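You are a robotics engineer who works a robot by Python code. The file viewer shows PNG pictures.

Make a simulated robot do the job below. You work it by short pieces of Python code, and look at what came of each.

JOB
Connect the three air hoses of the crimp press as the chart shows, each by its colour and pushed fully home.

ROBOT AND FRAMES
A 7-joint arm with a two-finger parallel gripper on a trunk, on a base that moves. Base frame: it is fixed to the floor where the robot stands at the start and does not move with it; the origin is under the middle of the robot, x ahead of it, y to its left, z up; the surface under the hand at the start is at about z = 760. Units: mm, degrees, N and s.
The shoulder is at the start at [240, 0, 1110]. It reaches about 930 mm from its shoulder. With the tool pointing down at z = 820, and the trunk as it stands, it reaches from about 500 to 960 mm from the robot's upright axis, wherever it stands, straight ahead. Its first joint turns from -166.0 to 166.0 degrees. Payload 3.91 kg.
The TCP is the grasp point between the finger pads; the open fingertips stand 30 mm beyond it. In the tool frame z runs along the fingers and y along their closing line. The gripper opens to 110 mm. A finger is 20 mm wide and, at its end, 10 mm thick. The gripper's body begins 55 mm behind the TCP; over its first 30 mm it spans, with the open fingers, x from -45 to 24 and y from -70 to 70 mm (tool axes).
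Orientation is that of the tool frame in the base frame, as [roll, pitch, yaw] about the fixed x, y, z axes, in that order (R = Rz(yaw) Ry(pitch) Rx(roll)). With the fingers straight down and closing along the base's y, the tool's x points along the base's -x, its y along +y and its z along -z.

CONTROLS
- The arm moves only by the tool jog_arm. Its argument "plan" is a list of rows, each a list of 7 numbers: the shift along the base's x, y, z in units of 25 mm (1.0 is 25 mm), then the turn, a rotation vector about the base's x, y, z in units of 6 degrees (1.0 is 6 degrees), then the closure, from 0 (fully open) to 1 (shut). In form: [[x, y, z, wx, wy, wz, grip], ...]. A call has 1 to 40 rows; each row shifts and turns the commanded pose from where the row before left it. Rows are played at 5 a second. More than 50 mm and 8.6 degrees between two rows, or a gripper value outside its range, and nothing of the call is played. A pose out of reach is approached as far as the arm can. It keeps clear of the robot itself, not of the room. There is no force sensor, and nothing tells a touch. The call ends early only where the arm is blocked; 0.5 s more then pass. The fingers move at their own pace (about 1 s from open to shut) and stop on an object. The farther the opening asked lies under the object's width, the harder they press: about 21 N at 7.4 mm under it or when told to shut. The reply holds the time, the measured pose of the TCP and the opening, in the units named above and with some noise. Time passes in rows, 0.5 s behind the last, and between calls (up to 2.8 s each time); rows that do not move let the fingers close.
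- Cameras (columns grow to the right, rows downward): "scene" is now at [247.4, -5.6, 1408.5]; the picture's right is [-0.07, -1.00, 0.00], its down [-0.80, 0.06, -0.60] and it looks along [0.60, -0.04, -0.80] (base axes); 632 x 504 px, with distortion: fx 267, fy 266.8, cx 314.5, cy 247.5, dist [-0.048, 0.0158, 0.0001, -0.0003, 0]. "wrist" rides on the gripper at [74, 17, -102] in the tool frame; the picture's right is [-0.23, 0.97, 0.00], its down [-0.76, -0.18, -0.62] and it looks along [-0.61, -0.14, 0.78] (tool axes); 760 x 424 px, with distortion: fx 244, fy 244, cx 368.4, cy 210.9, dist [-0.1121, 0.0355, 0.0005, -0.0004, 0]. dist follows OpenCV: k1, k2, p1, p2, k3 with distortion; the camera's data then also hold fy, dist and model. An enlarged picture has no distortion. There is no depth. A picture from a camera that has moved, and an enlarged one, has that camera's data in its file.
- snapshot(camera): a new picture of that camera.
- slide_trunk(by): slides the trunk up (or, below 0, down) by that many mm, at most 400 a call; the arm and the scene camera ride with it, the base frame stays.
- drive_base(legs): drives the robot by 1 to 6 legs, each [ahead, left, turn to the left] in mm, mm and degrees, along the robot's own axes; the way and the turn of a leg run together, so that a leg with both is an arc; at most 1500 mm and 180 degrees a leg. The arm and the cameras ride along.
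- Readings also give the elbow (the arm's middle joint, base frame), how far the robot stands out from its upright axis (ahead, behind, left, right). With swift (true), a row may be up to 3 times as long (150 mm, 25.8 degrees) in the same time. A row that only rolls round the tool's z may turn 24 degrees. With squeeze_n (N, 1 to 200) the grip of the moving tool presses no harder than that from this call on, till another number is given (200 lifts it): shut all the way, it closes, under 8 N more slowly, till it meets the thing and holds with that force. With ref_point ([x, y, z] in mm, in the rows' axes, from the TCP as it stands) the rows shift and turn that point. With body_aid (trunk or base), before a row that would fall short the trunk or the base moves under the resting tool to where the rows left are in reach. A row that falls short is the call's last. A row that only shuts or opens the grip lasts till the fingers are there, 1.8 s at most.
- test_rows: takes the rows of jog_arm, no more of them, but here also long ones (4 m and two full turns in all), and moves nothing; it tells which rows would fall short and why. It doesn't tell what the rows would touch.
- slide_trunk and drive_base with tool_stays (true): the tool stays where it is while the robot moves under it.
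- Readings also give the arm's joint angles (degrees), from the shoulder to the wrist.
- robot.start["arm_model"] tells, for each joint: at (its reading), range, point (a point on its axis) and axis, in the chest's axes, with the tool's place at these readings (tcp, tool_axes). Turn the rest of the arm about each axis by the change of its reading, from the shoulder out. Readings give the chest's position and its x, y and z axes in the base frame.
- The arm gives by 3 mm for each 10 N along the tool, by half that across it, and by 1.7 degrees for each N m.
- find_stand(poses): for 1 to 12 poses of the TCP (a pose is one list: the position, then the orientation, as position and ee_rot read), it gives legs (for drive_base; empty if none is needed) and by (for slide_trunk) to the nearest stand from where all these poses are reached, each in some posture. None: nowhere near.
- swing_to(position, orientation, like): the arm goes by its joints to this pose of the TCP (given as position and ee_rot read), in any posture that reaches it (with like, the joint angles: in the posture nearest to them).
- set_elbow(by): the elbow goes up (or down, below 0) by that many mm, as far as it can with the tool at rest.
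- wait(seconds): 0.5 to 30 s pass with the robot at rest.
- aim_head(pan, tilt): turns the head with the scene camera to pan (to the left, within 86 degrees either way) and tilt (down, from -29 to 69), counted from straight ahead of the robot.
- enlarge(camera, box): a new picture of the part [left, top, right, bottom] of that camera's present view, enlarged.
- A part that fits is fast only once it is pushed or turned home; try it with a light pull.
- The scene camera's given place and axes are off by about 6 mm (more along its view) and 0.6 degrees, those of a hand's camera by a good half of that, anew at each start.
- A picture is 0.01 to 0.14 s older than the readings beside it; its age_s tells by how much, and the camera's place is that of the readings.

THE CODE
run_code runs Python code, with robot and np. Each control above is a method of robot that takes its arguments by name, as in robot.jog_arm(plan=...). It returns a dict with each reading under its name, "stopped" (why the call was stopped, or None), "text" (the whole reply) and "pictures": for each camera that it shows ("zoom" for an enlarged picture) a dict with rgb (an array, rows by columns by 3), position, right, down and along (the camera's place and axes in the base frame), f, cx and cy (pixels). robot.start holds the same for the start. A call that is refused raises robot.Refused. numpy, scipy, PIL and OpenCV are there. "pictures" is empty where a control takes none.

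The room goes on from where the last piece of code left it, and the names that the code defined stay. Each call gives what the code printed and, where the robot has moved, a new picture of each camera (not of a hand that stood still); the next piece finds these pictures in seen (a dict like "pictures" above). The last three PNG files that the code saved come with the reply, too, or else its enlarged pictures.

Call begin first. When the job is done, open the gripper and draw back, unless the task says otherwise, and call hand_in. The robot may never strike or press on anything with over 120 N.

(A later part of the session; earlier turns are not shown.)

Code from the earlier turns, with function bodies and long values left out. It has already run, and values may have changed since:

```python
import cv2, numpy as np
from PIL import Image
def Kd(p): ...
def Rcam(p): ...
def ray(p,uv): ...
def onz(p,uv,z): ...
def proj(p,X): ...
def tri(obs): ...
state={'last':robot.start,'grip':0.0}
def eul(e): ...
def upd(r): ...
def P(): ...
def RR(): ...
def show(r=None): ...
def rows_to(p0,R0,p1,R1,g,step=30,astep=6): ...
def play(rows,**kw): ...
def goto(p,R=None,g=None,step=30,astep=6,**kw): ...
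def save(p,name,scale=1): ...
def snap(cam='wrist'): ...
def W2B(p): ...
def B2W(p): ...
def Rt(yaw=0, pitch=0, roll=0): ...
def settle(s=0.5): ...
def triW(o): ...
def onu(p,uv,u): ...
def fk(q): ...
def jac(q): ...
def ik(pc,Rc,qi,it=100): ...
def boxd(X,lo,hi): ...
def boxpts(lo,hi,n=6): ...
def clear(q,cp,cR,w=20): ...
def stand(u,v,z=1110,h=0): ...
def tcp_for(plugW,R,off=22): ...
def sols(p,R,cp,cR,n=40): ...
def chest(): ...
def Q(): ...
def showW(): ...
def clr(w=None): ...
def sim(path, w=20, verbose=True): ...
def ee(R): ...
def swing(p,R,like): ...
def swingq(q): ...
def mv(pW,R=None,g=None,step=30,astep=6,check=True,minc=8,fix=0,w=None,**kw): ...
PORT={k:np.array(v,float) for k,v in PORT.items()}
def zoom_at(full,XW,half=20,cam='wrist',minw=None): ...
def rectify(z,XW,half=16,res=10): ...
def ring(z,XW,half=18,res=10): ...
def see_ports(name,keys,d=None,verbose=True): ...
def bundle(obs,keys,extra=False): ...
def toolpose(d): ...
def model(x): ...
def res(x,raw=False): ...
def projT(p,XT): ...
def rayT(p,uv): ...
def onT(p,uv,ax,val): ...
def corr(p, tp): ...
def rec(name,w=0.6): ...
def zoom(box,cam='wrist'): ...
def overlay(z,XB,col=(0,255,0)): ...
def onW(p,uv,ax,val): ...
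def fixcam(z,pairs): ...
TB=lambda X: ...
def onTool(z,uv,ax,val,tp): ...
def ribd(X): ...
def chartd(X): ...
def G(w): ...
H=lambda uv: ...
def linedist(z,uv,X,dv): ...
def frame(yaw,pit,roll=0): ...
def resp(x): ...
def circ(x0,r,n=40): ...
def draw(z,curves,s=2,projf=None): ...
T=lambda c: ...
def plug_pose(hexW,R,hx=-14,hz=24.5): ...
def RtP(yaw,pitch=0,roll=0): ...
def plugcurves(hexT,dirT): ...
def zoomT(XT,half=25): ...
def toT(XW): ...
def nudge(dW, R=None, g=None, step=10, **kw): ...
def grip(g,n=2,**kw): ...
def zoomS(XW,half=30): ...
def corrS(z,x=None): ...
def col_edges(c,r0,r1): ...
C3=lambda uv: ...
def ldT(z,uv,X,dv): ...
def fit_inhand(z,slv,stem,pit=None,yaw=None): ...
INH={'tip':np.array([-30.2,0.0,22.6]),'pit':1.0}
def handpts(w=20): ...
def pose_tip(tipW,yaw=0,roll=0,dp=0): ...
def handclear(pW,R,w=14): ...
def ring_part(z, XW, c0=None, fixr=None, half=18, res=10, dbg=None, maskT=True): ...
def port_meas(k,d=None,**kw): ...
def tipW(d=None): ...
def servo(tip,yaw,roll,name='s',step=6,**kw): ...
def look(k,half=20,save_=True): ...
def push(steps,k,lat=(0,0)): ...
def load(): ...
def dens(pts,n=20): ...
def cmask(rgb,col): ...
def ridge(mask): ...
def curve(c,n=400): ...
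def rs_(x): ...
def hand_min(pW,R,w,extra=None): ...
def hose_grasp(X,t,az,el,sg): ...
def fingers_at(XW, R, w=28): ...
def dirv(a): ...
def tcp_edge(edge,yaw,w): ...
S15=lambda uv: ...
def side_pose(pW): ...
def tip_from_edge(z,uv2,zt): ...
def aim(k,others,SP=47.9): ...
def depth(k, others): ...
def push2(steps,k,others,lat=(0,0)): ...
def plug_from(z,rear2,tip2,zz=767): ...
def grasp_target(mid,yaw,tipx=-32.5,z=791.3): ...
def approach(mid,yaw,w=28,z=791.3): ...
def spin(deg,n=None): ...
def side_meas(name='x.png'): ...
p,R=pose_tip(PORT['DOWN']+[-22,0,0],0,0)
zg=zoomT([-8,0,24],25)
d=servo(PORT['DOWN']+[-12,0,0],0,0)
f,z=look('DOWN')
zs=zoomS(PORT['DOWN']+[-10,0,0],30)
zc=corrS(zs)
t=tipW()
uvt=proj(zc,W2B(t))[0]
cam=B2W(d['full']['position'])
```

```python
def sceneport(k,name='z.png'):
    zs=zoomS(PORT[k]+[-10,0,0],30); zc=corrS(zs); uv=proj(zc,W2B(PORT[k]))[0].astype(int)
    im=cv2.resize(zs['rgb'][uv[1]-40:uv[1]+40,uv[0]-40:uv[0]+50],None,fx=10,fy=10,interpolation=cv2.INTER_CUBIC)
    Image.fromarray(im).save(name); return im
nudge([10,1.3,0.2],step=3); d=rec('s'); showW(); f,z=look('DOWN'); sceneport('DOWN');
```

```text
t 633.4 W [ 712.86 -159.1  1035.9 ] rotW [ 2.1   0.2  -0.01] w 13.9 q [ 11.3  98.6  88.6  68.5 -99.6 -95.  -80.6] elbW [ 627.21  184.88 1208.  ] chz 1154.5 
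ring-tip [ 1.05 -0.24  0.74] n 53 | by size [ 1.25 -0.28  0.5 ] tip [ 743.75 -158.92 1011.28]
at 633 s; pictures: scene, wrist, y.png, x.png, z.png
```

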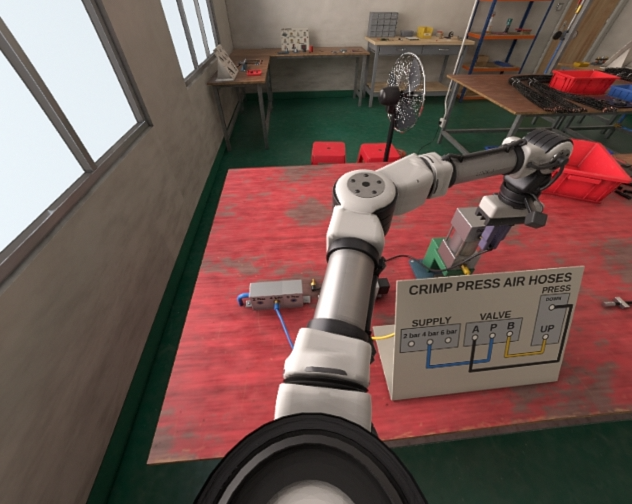

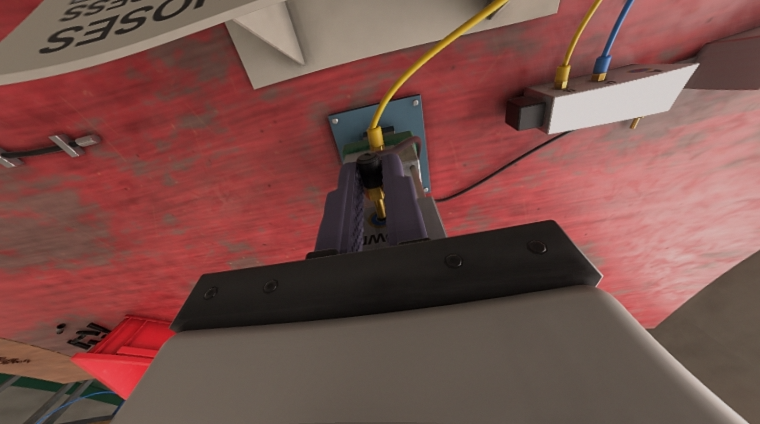

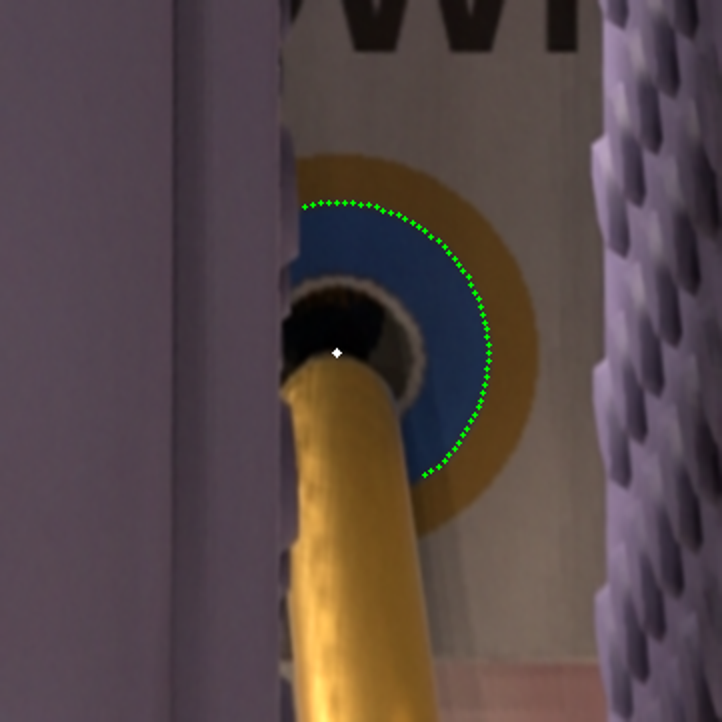

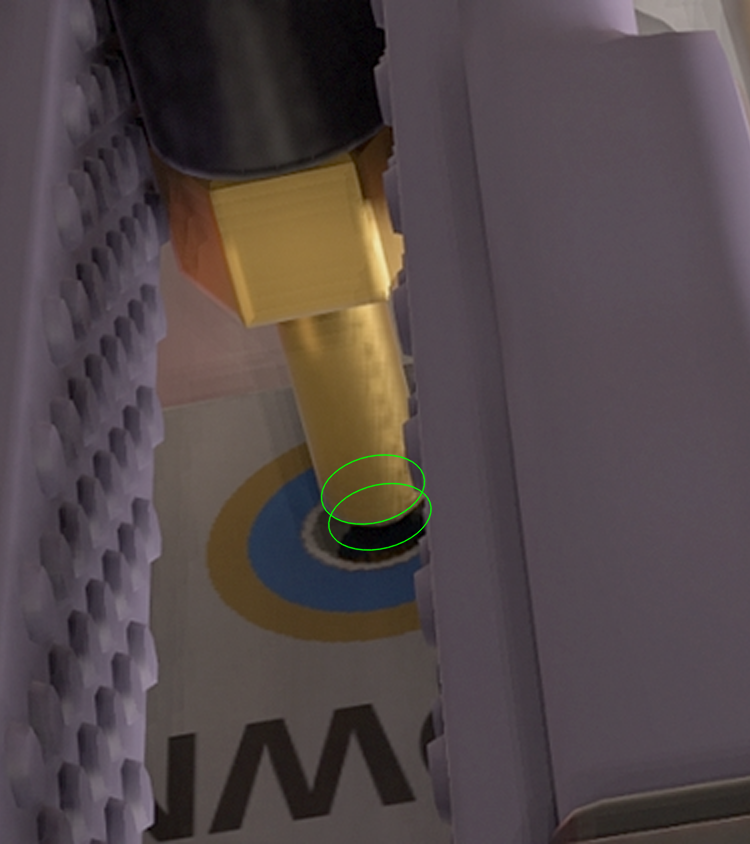

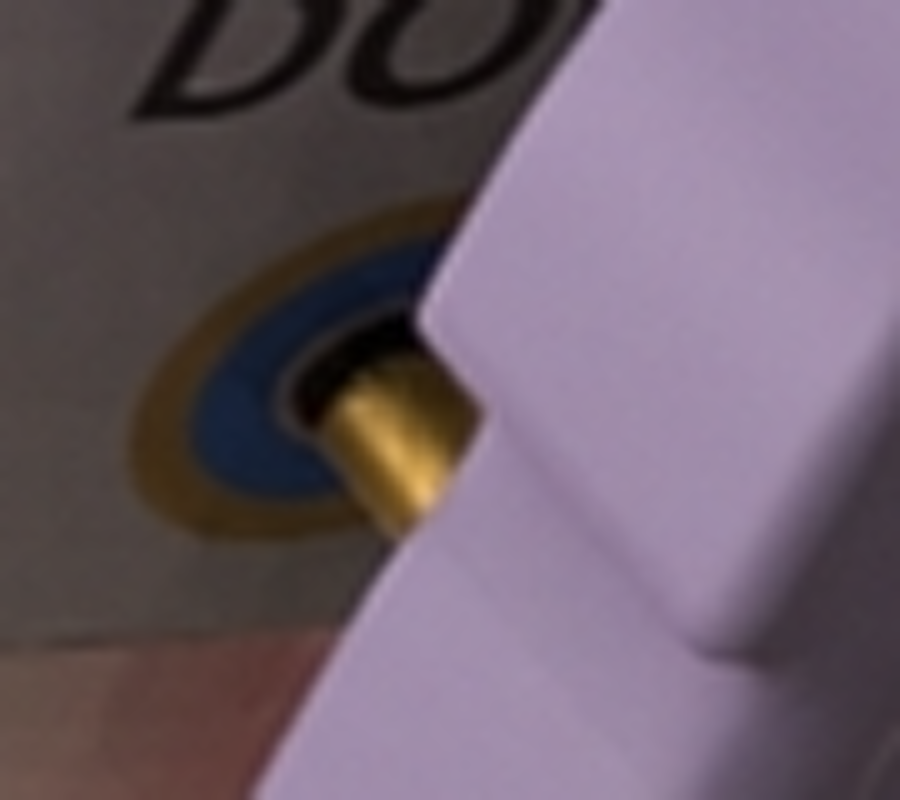

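```python
def push3(steps,k,lat=(0,0)):
    ims=[]
    for i,s_ in enumerate(steps):
        nudge([s_,lat[0] if i==0 else 0,lat[1] if i==0 else 0],step=1.5);rec('s');print(s_,load()[:2],'port-tip',PORT[k]-tipW(),'w',state['last']['width'])
        z=zoomT(INH['tip']+[12,0,0],20);ims.append((255*(z['rgb'][:,240:520]/255.)**0.7).astype(np.uint8))
    Image.fromarray(cv2.resize(np.hstack(ims),None,fx=1.5,fy=1.5,interpolation=cv2.INTER_CUBIC)).save('x.png')
push3([5],'DOWN',lat=(-0.2,0.6)); showW()
```

```text
5 ('tilt', array([0., 0.])) port-tip [-3.6  -0.44 -0.11] w 13.9
t 635.3 W [ 718.9  -159.58 1037.2 ] rotW [ 2.1   0.2  -0.01] w 13.9 q [ 11.7  98.5  88.6  67.3 -99.4 -95.2 -79.7] elbW [ 623.42  185.24 1206.8 ] chz 1154.5
at 635 s; pictures: scene, wrist, x.png
```

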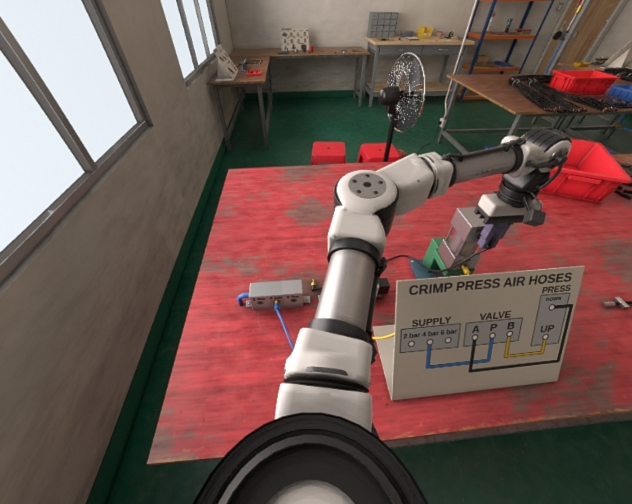

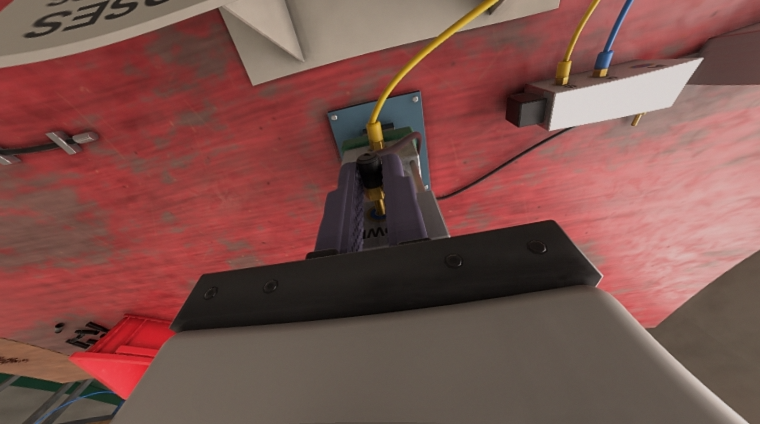

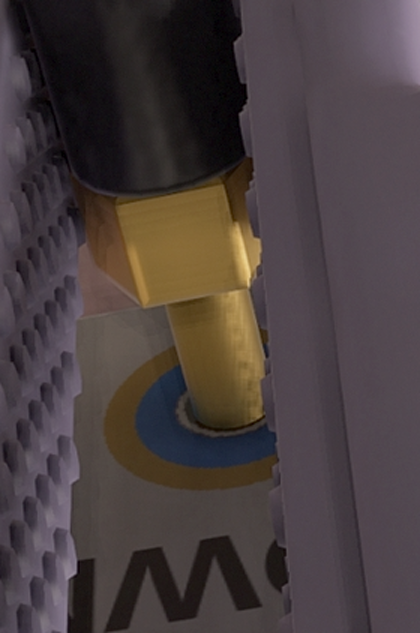

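```python
push3([9,5],'DOWN'); showW()
```

```text
9 ('tilt', array([-2.9, -0.9])) port-tip [-9.9  -0.58  0.14] w 13.9
5 ('tilt', array([-7.6,  0.7])) port-tip [-13.23  -0.4   -0.49] w 13.9
t 639.0 W [ 727.56 -159.42 1036.6 ] rotW [2.5  0.2  0.09] w 13.9 q [ 12.4  98.2  88.5  64.5 -99.2 -95.7 -77.8] elbW [ 623.96  182.58 1206.9 ] chz 1155.6
at 639 s; pictures: scene, wrist, x.png
```

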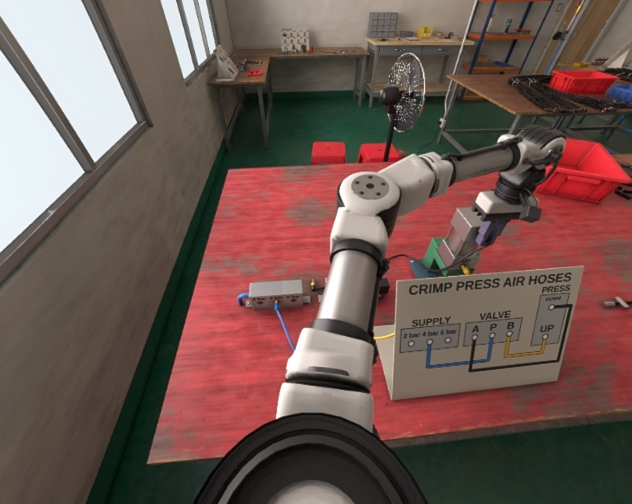

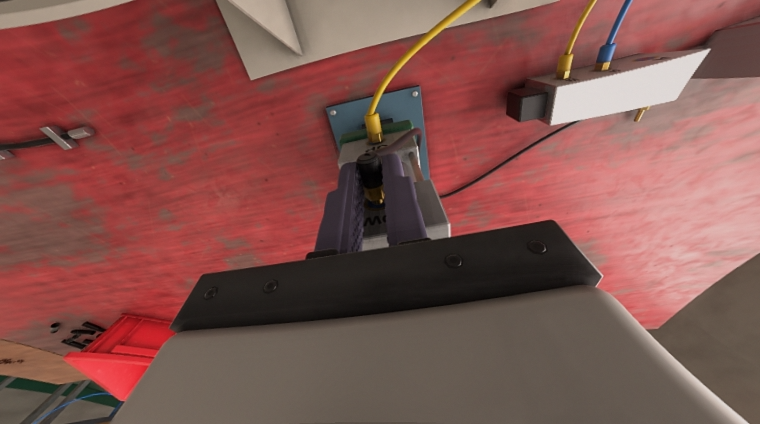

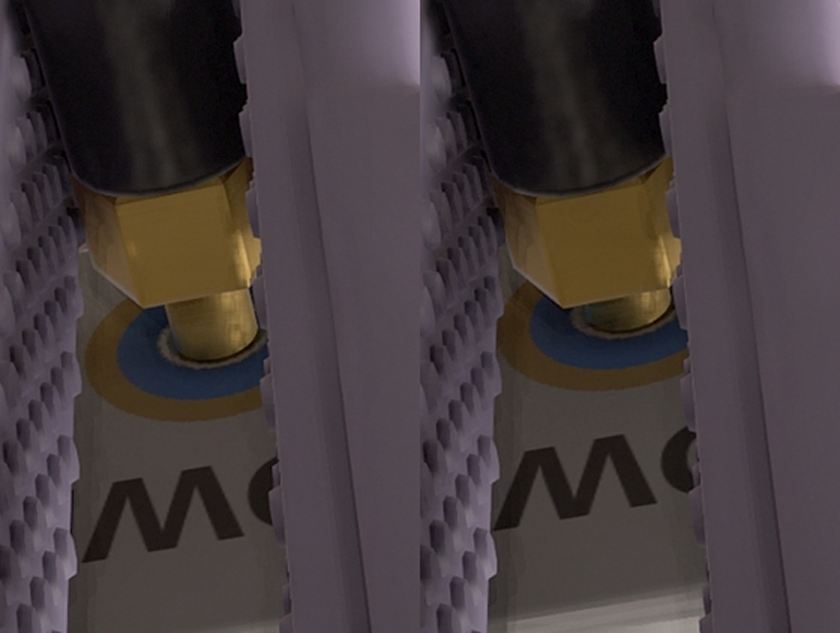

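```python
push3([4,2],'DOWN'); showW()
```

```text
4 ('tilt', array([-12.3,   2.4])) port-tip [-14.07   0.    -0.04] w 13.9
2 ('tilt', array([-8.8,  1.4])) port-tip [-17.4   -0.44  -0.1 ] w 13.9
t 641.7 W [ 731.44 -160.7  1036.5 ] rotW [2.7  0.3  0.19] w 13.9 q [ 12.8  98.   88.5  63.  -99.1 -96.  -76.7] elbW [ 624.8   178.97 1204.6 ] chz 1155.7
at 642 s; pictures: scene, wrist, x.png
```

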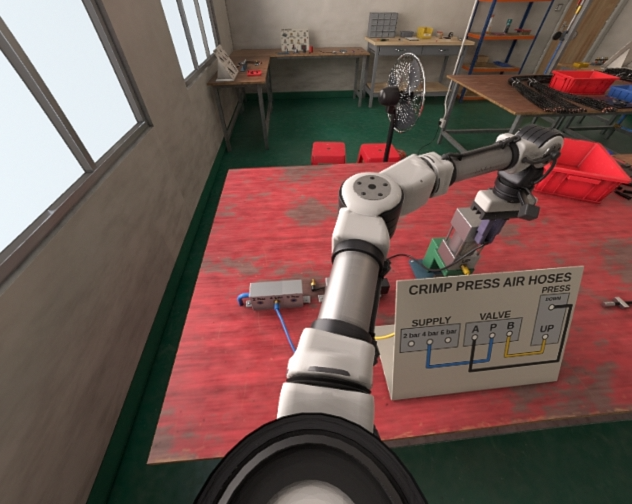

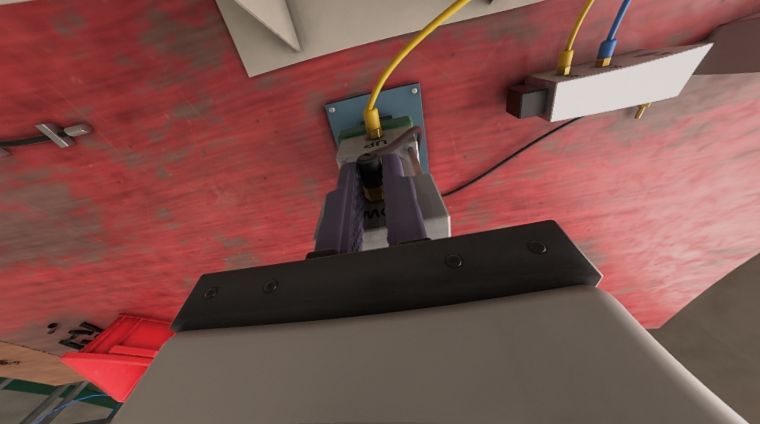

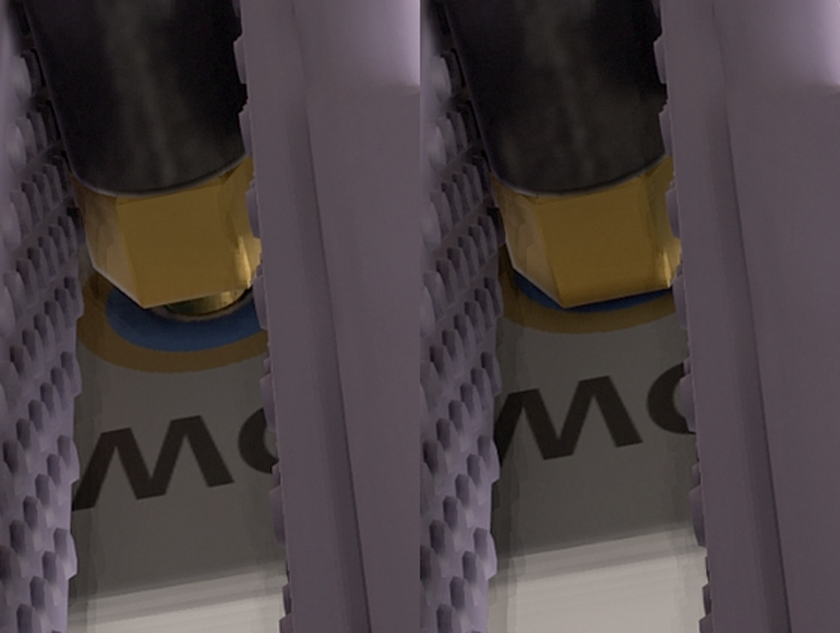

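```python
push3([1.5,-8,-4.5],'DOWN'); showW()
```

```text
1.5 ('tilt', array([-11. ,   1.7])) port-tip [-17.81  -0.32  -0.36] w 13.9
-8 ('tilt', array([ 1.6, -1.6])) port-tip [-17.94  -0.33   0.04] w 13.9
-4.5 ('tilt', array([10.4, -6.1])) port-tip [-17.74  -1.23  -0.09] w 13.7
t 645.9 W [ 730.95 -159.17 1035.6 ] rotW [ 1.2 -0.2  0.3] w 13.7 q [ 11.7  98.2  88.1  65.7 -97.9 -95.  -78.4] elbW [ 626.24  183.63 1208.1 ] chz 1154.0
at 646 s; pictures: scene, wrist, x.png
```

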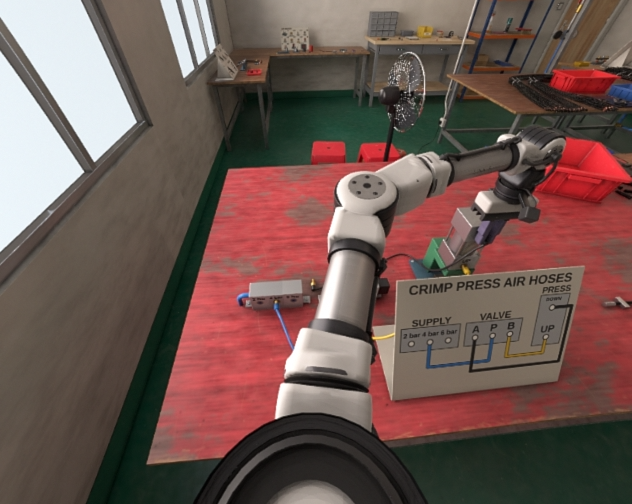

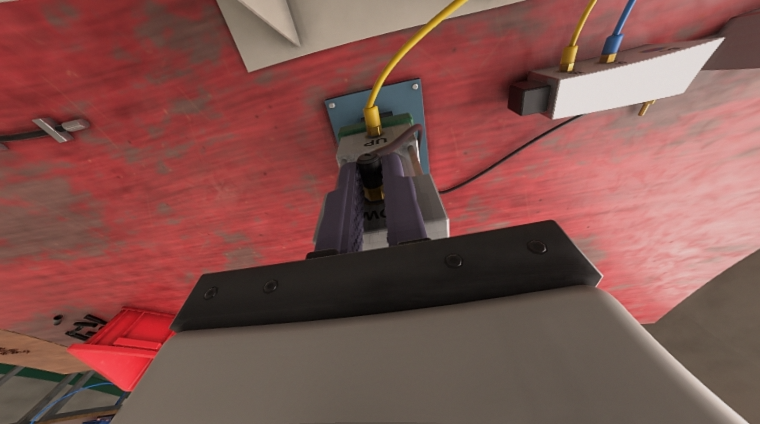

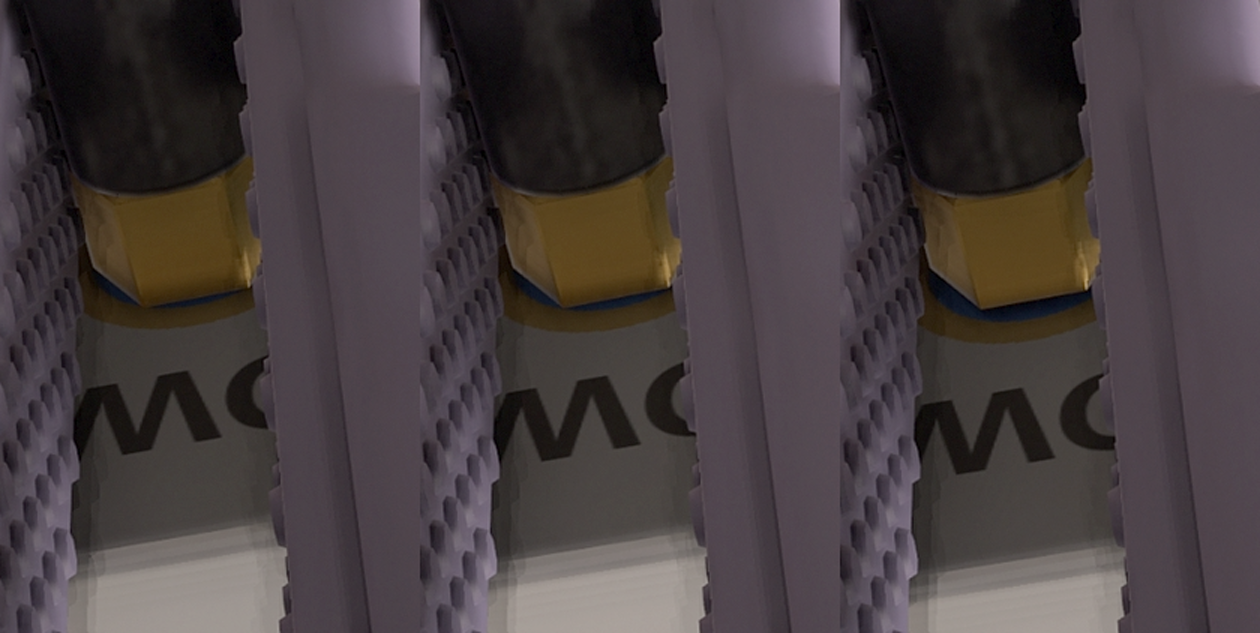

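```python
push3([5.5,5,-5],'DOWN'); showW()
```

```text
5.5 ('tilt', array([ 1.3, -0.6])) port-tip [-17.03  -1.83   0.49] w 13.7
5 ('tilt', array([-8.5,  0.4])) port-tip [-17.92  -1.05   0.2 ] w 13.7
-5 ('tilt', array([ 0.9, -2.9])) port-tip [-17.62  -0.96   0.4 ] w 13.7
t 650.9 W [ 731.87 -158.45 1035.7 ] rotW [1.9 0.  0.1] w 13.7 q [ 12.2  97.8  87.8  64.5 -98.  -95.7 -77.6] elbW [ 625.22  185.19 1201.4 ] chz 1153.9
at 651 s; pictures: scene, wrist, x.png
```

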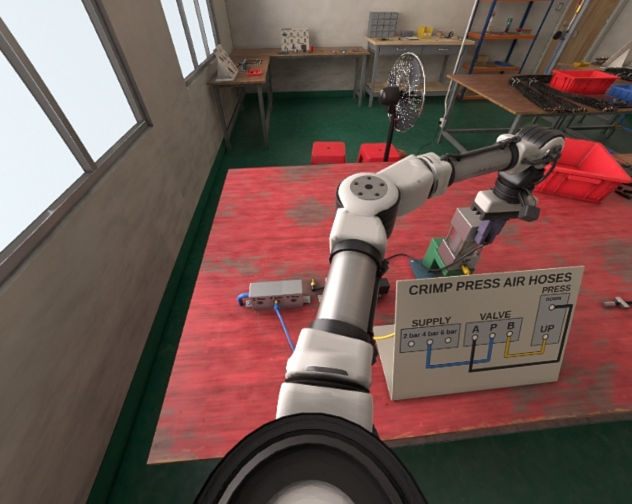

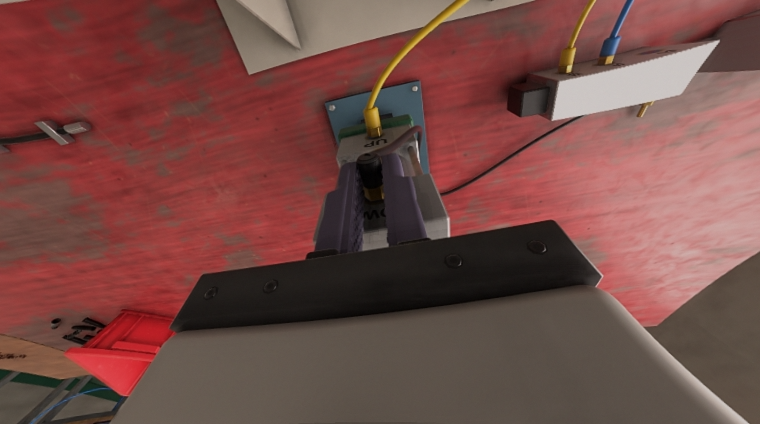

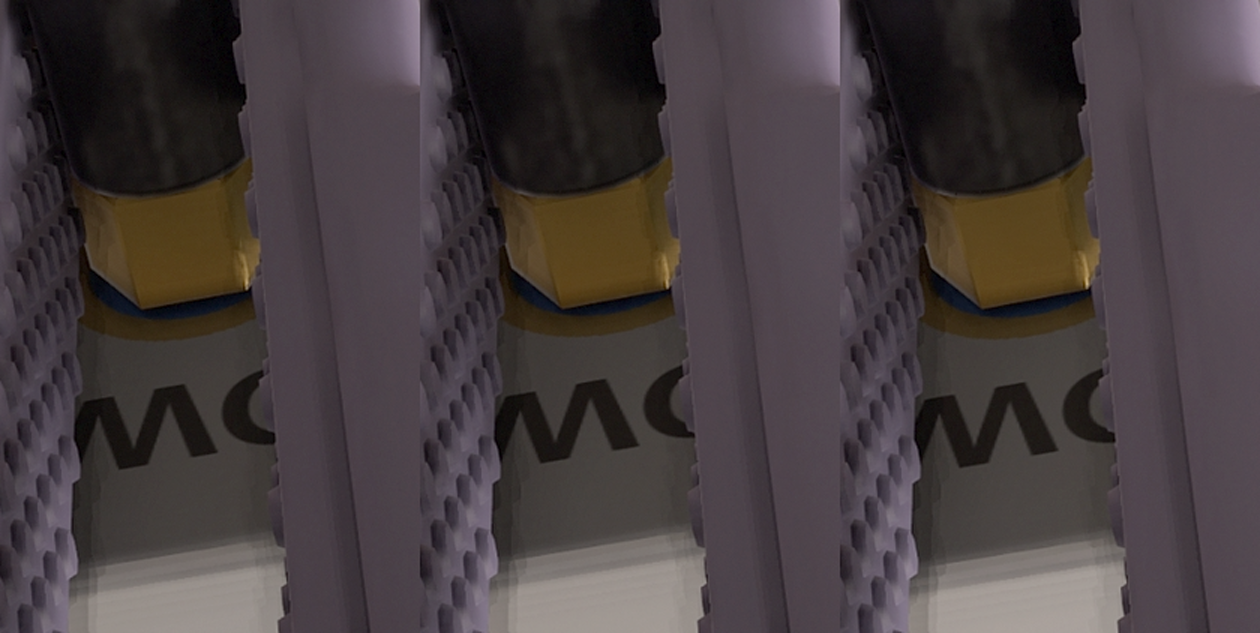

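```python
push3([7,-6.5],'DOWN',lat=(-0.6,0.8)); showW()
```

```text
7 ('tilt', array([-7.9,  1.7])) port-tip [-18.13  -0.96  -0.26] w 13.7
-6.5 ('tilt', array([ 0.3, -1. ])) port-tip [-17.43  -0.14  -0.36] w 13.7
t 654.4 W [ 732.34 -159.57 1036.8 ] rotW [2.3  0.2  0.19] w 13.7 q [ 12.5  97.4  88.2  64.  -98.  -95.5 -77.4] elbW [ 624.75  183.05 1206.6 ] chz 1160.6
at 654 s; pictures: scene, wrist, x.png
```

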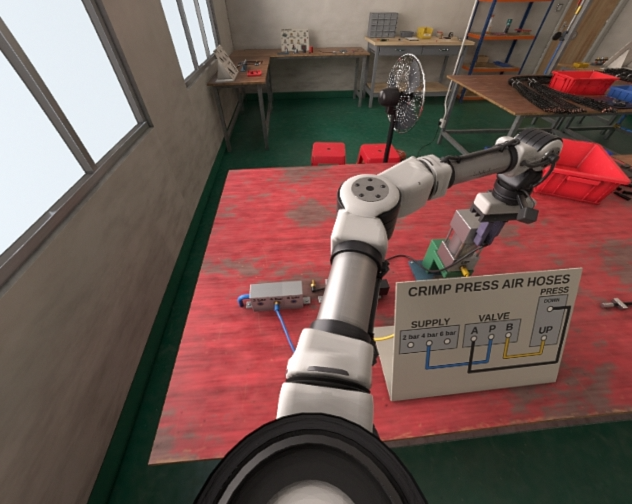

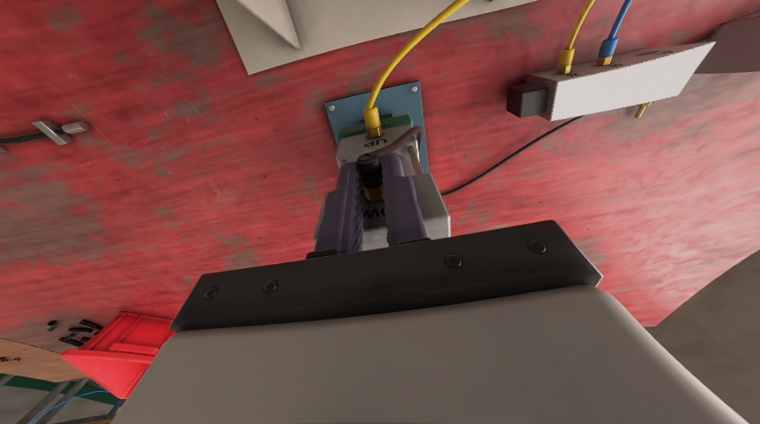

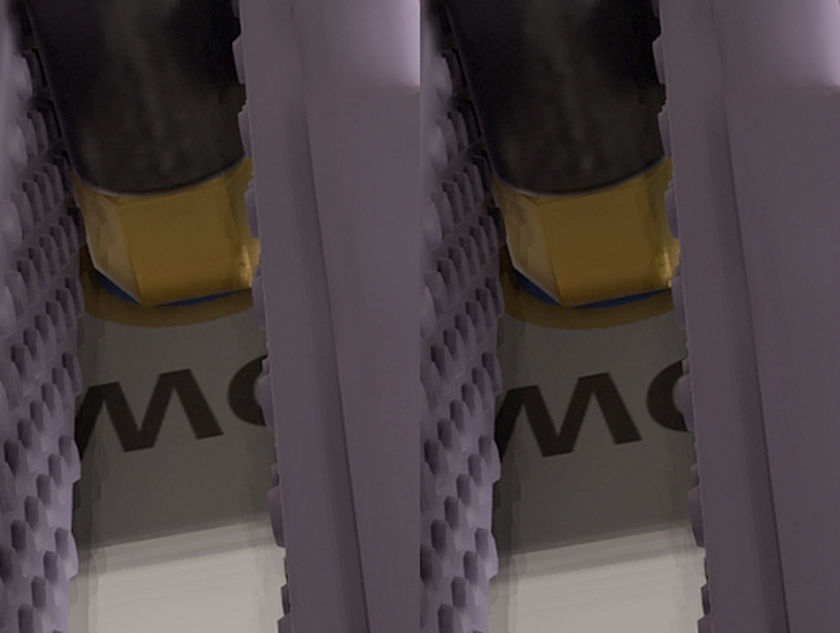

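```python
grip(G(22),3); INH['tip']=None
nudge([-2,0,6],step=2); nudge([-2,0,60],step=10); d=rec('s'); showW()
z1=zoom_at(d['full'],PORT['DOWN']+[-12,0,0],40); save(z1,'y.png',2)
mv([730,-20,1110],Rt(0),w=22); mv([800,200,960],Rt(0),w=22); mv([830,245,880],Rt(0),w=22); d=rec('s'); showW()
z1=zoom_at(d['full'],[820,235,767],55); save(z1,'x.png',2)
zs=zoomS([800,0,850],300); save(zs,'z.png',2)
```

```text
t 659.1 W [ 727.85 -159.33 1105.2 ] rotW [1.7  0.2  0.19] w 21.5 q [  13.9  103.2   85.7   60.9 -101.2 -100.6  -76.8] elbW [ 617.7   174.27 1240.  ] chz 1155.6 
t 665.0 W [830.75 245.72 881.7 ] rotW [-0.3  0.4 -0.5] w 21.5 q [-41.4  84.   95.4  92.  -83.3 -84.9 -50.9] elbW [ 578.67  501.92 1121.3 ] chz 1164.1
at 665 s; pictures: scene, wrist, y.png, x.png, z.png
```

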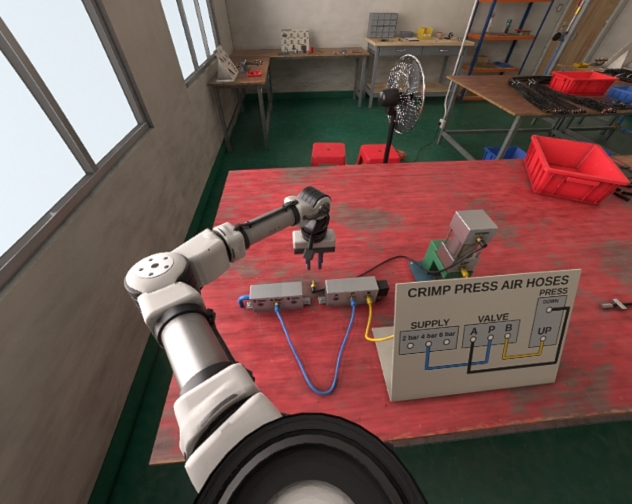

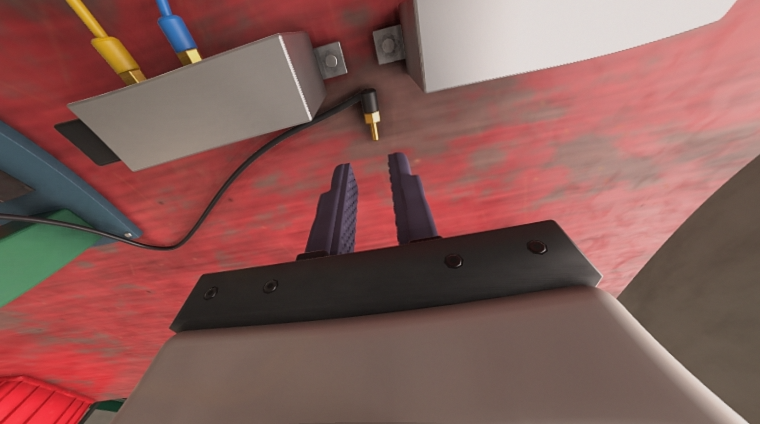

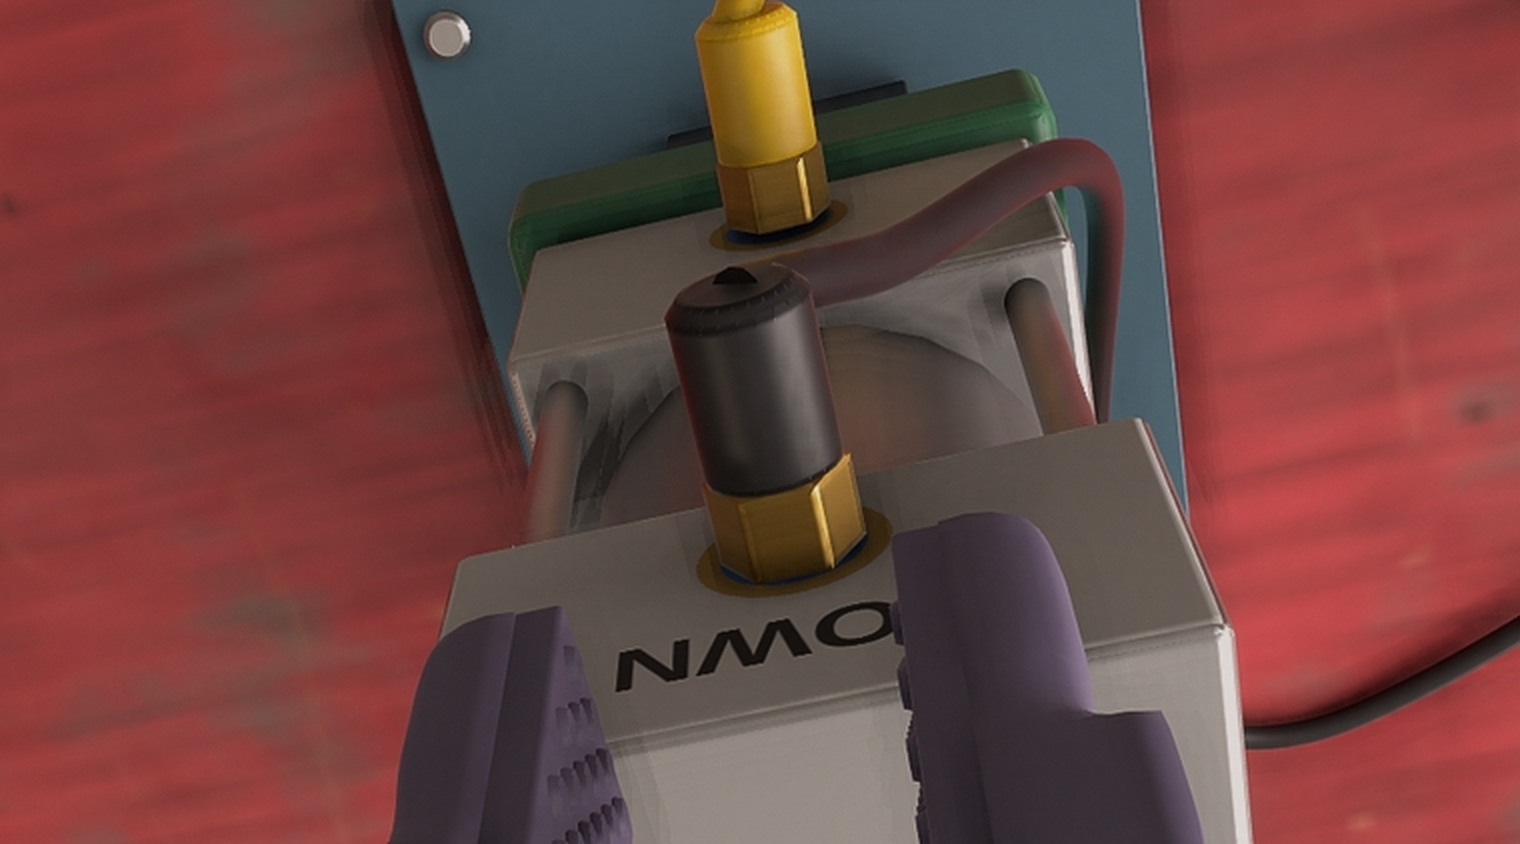

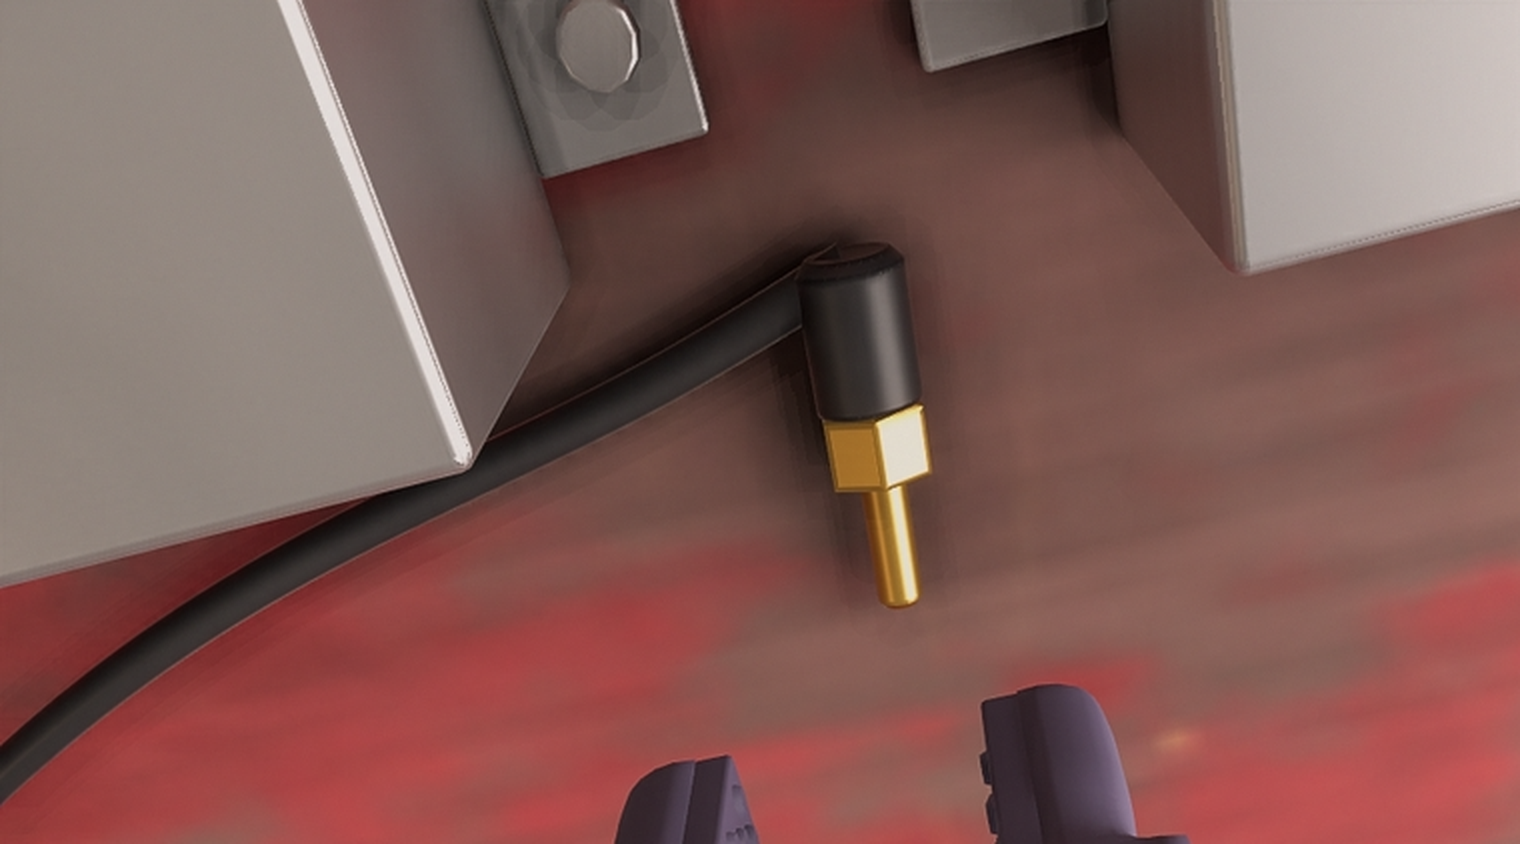

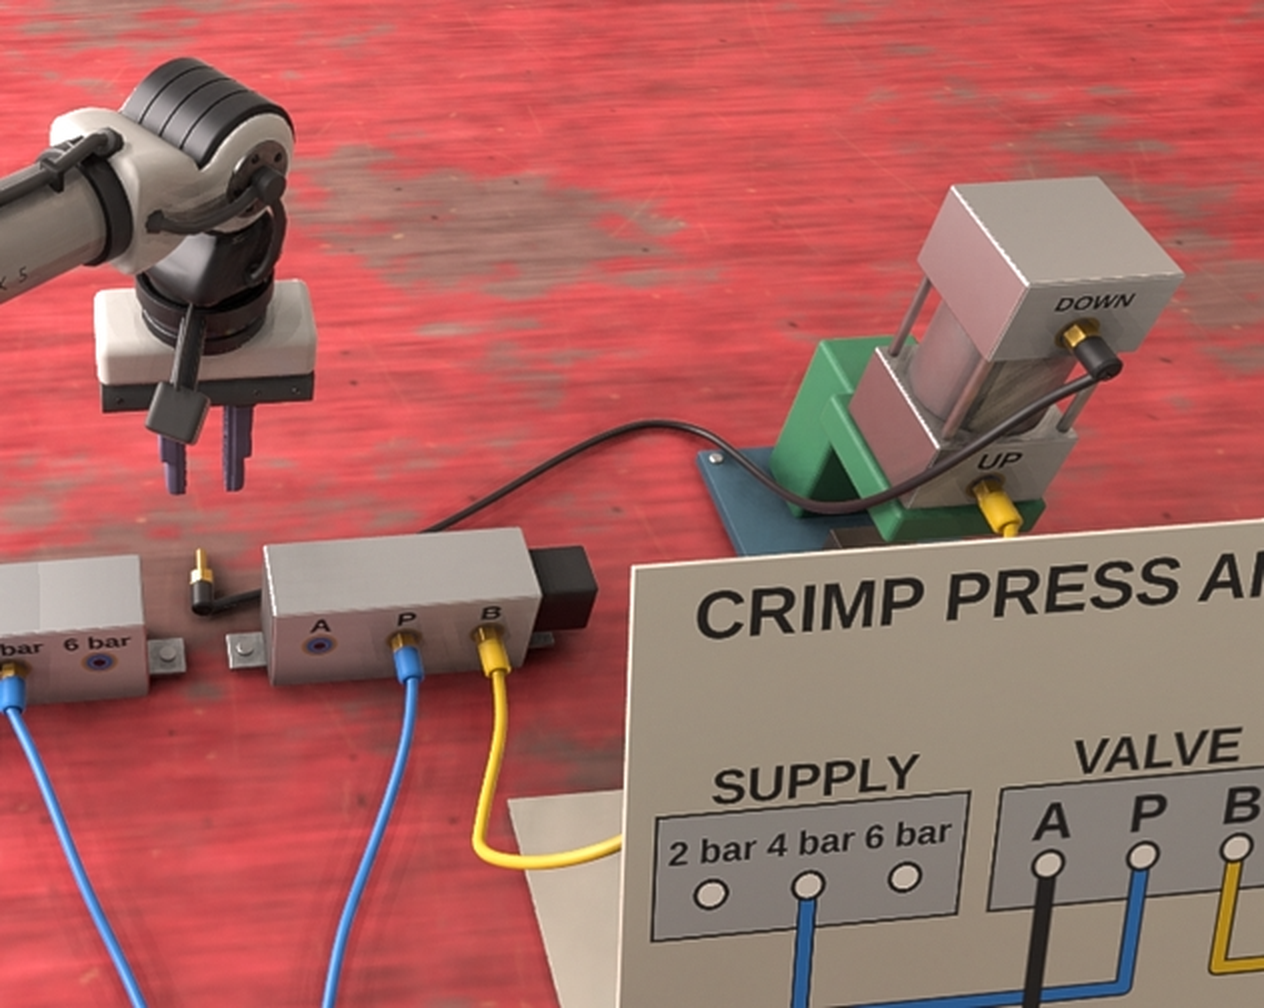

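```python
mid,yaw=plug_from(z1,(851,258),(899,601))
for uv in [(760,320),(700,355),(600,408),(450,485)]: print(onW(z1,H(uv),2,764))
p=grasp_target(mid,yaw,tipx=-23.5); R=Rt(yaw); print(p,handclear(p,R,22))
mv(p+[0,0,30],R,g=G(22),step=10,w=22,minc=3); d=rec('s')
nudge(p+[0,0,12]-B2W(d['tp'][0]),R*d['tp'][1].inv()*RR(),step=6); d=rec('s'); showW(); print(B2W(d['tp'][0]),clr())
zz=zoomT([-2,0,30],28);Image.fromarray(draw(zz,plugcurves([-5.5,0,B2W(d['tp'][0])[2]-767],[-1,0,0]),projf=projT)).save('x.png')
```

```text
rear [800.77 251.2  767.  ] tip [844.87 247.39 767.  ] len 44.26430156565356 yaw -4.937299000574197
[805.63 238.09 764.  ]
[807.85 229.43 764.  ]
[811.04 214.72 764.  ]
[815.74 191.67 764.  ]
[821.83 249.38 791.3 ] {'body': ('valve', 14), 'cam': ('supply', 52), 'fing': ('table', 1)}
t 669.2 W [821.61 248.35 803.4 ] rotW [-0.2  0.2 -5. ] w 21.5 q [-41.6  77.4 100.2  89.6 -77.  -80.  -45.5] elbW [ 570.28  501.23 1080.  ] chz 1164.1 
[821.97 249.14 803.19] {'upper': ('supply', 247), 'fore': ('valve', 127), 'wrist': ('valve', 49), 'body': ('valve', 27), 'cam': ('supply', 65), 'fing': ('table', 14)}
at 669 s; pictures: scene, wrist, x.png
```

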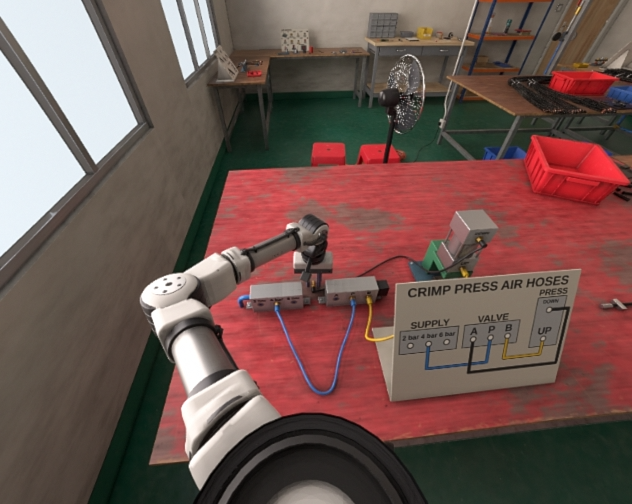

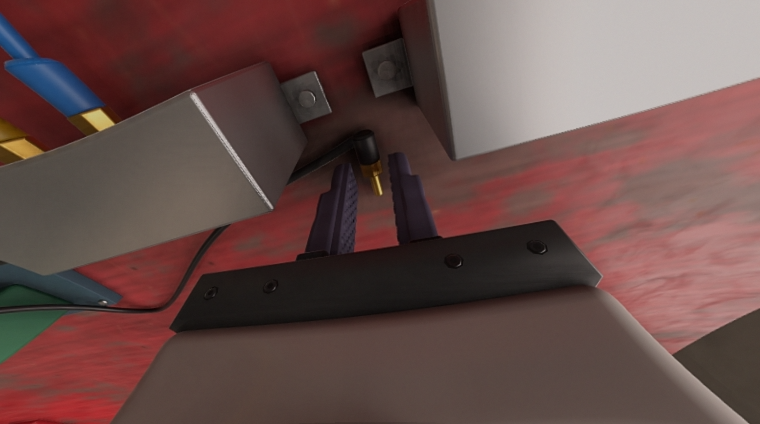

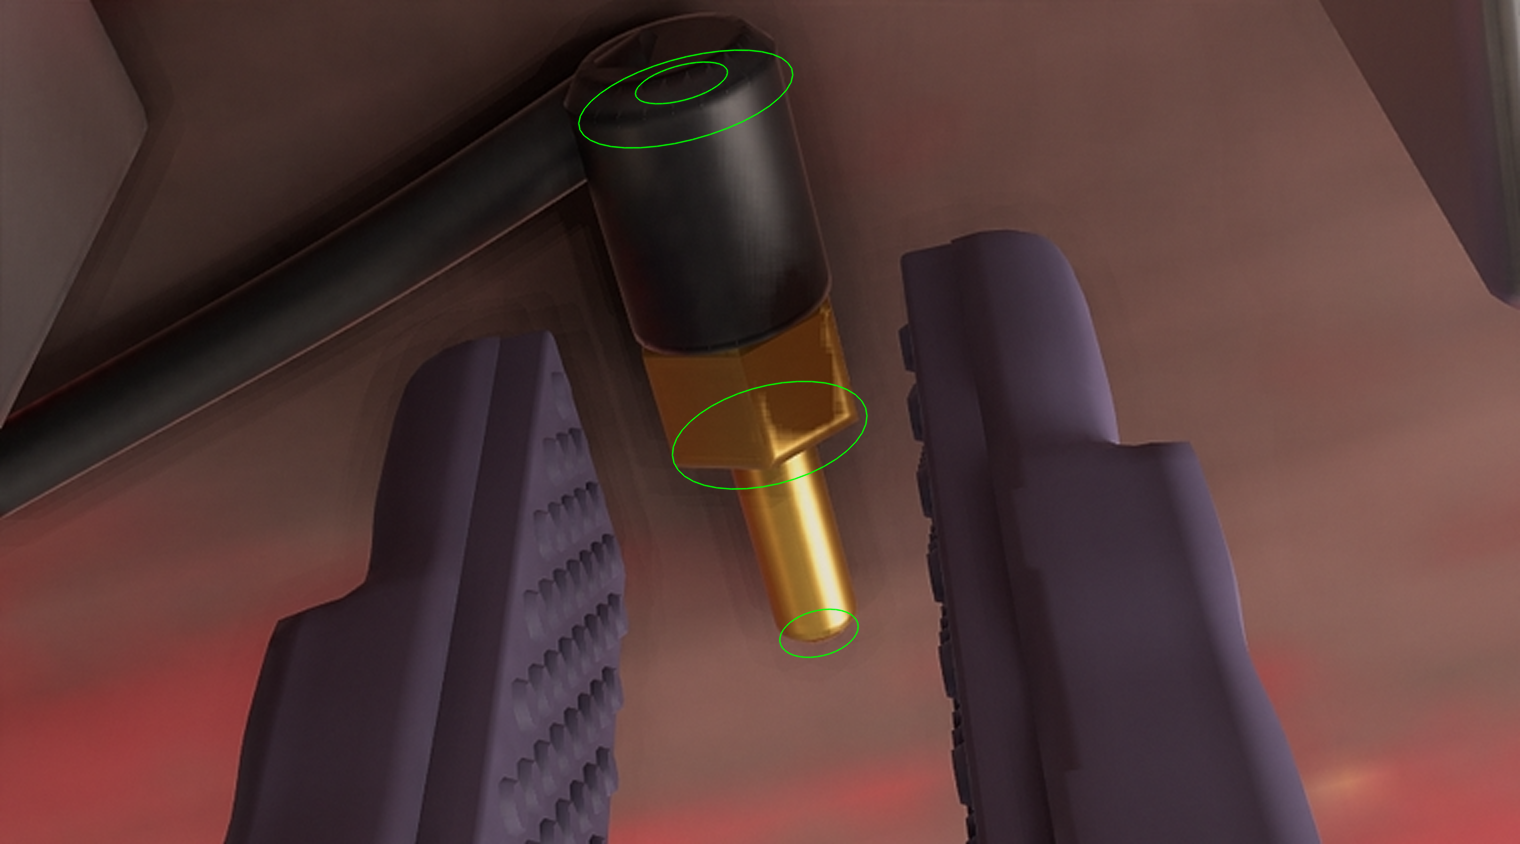

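```python
nudge([0,0,-11],step=3); d=rec('s'); showW(); print(B2W(d['tp'][0]),clr(),load()[:2])
zz=zoomT([-2,0,24],28);Image.fromarray(draw(zz,plugcurves([-5.5,0,B2W(d['tp'][0])[2]-767],[-1,0,0]),projf=projT)).save('x.png')
```

```text
t 670.9 W [820.76 248.39 794.  ] rotW [-0.2  0.2 -5. ] w 21.5 q [-41.5  76.4 100.8  89.1 -76.1 -79.3 -45.4] elbW [ 570.45  499.39 1073.1 ] chz 1164.1 
[821.04 248.47 792.84] {'upper': ('supply', 242), 'fore': ('valve', 116), 'wrist': ('valve', 38), 'body': ('valve', 16), 'cam': ('supply', 54), 'fing': ('table', 3)} ('tilt', array([0., 0.]))
at 671 s; pictures: scene, wrist, x.png
```

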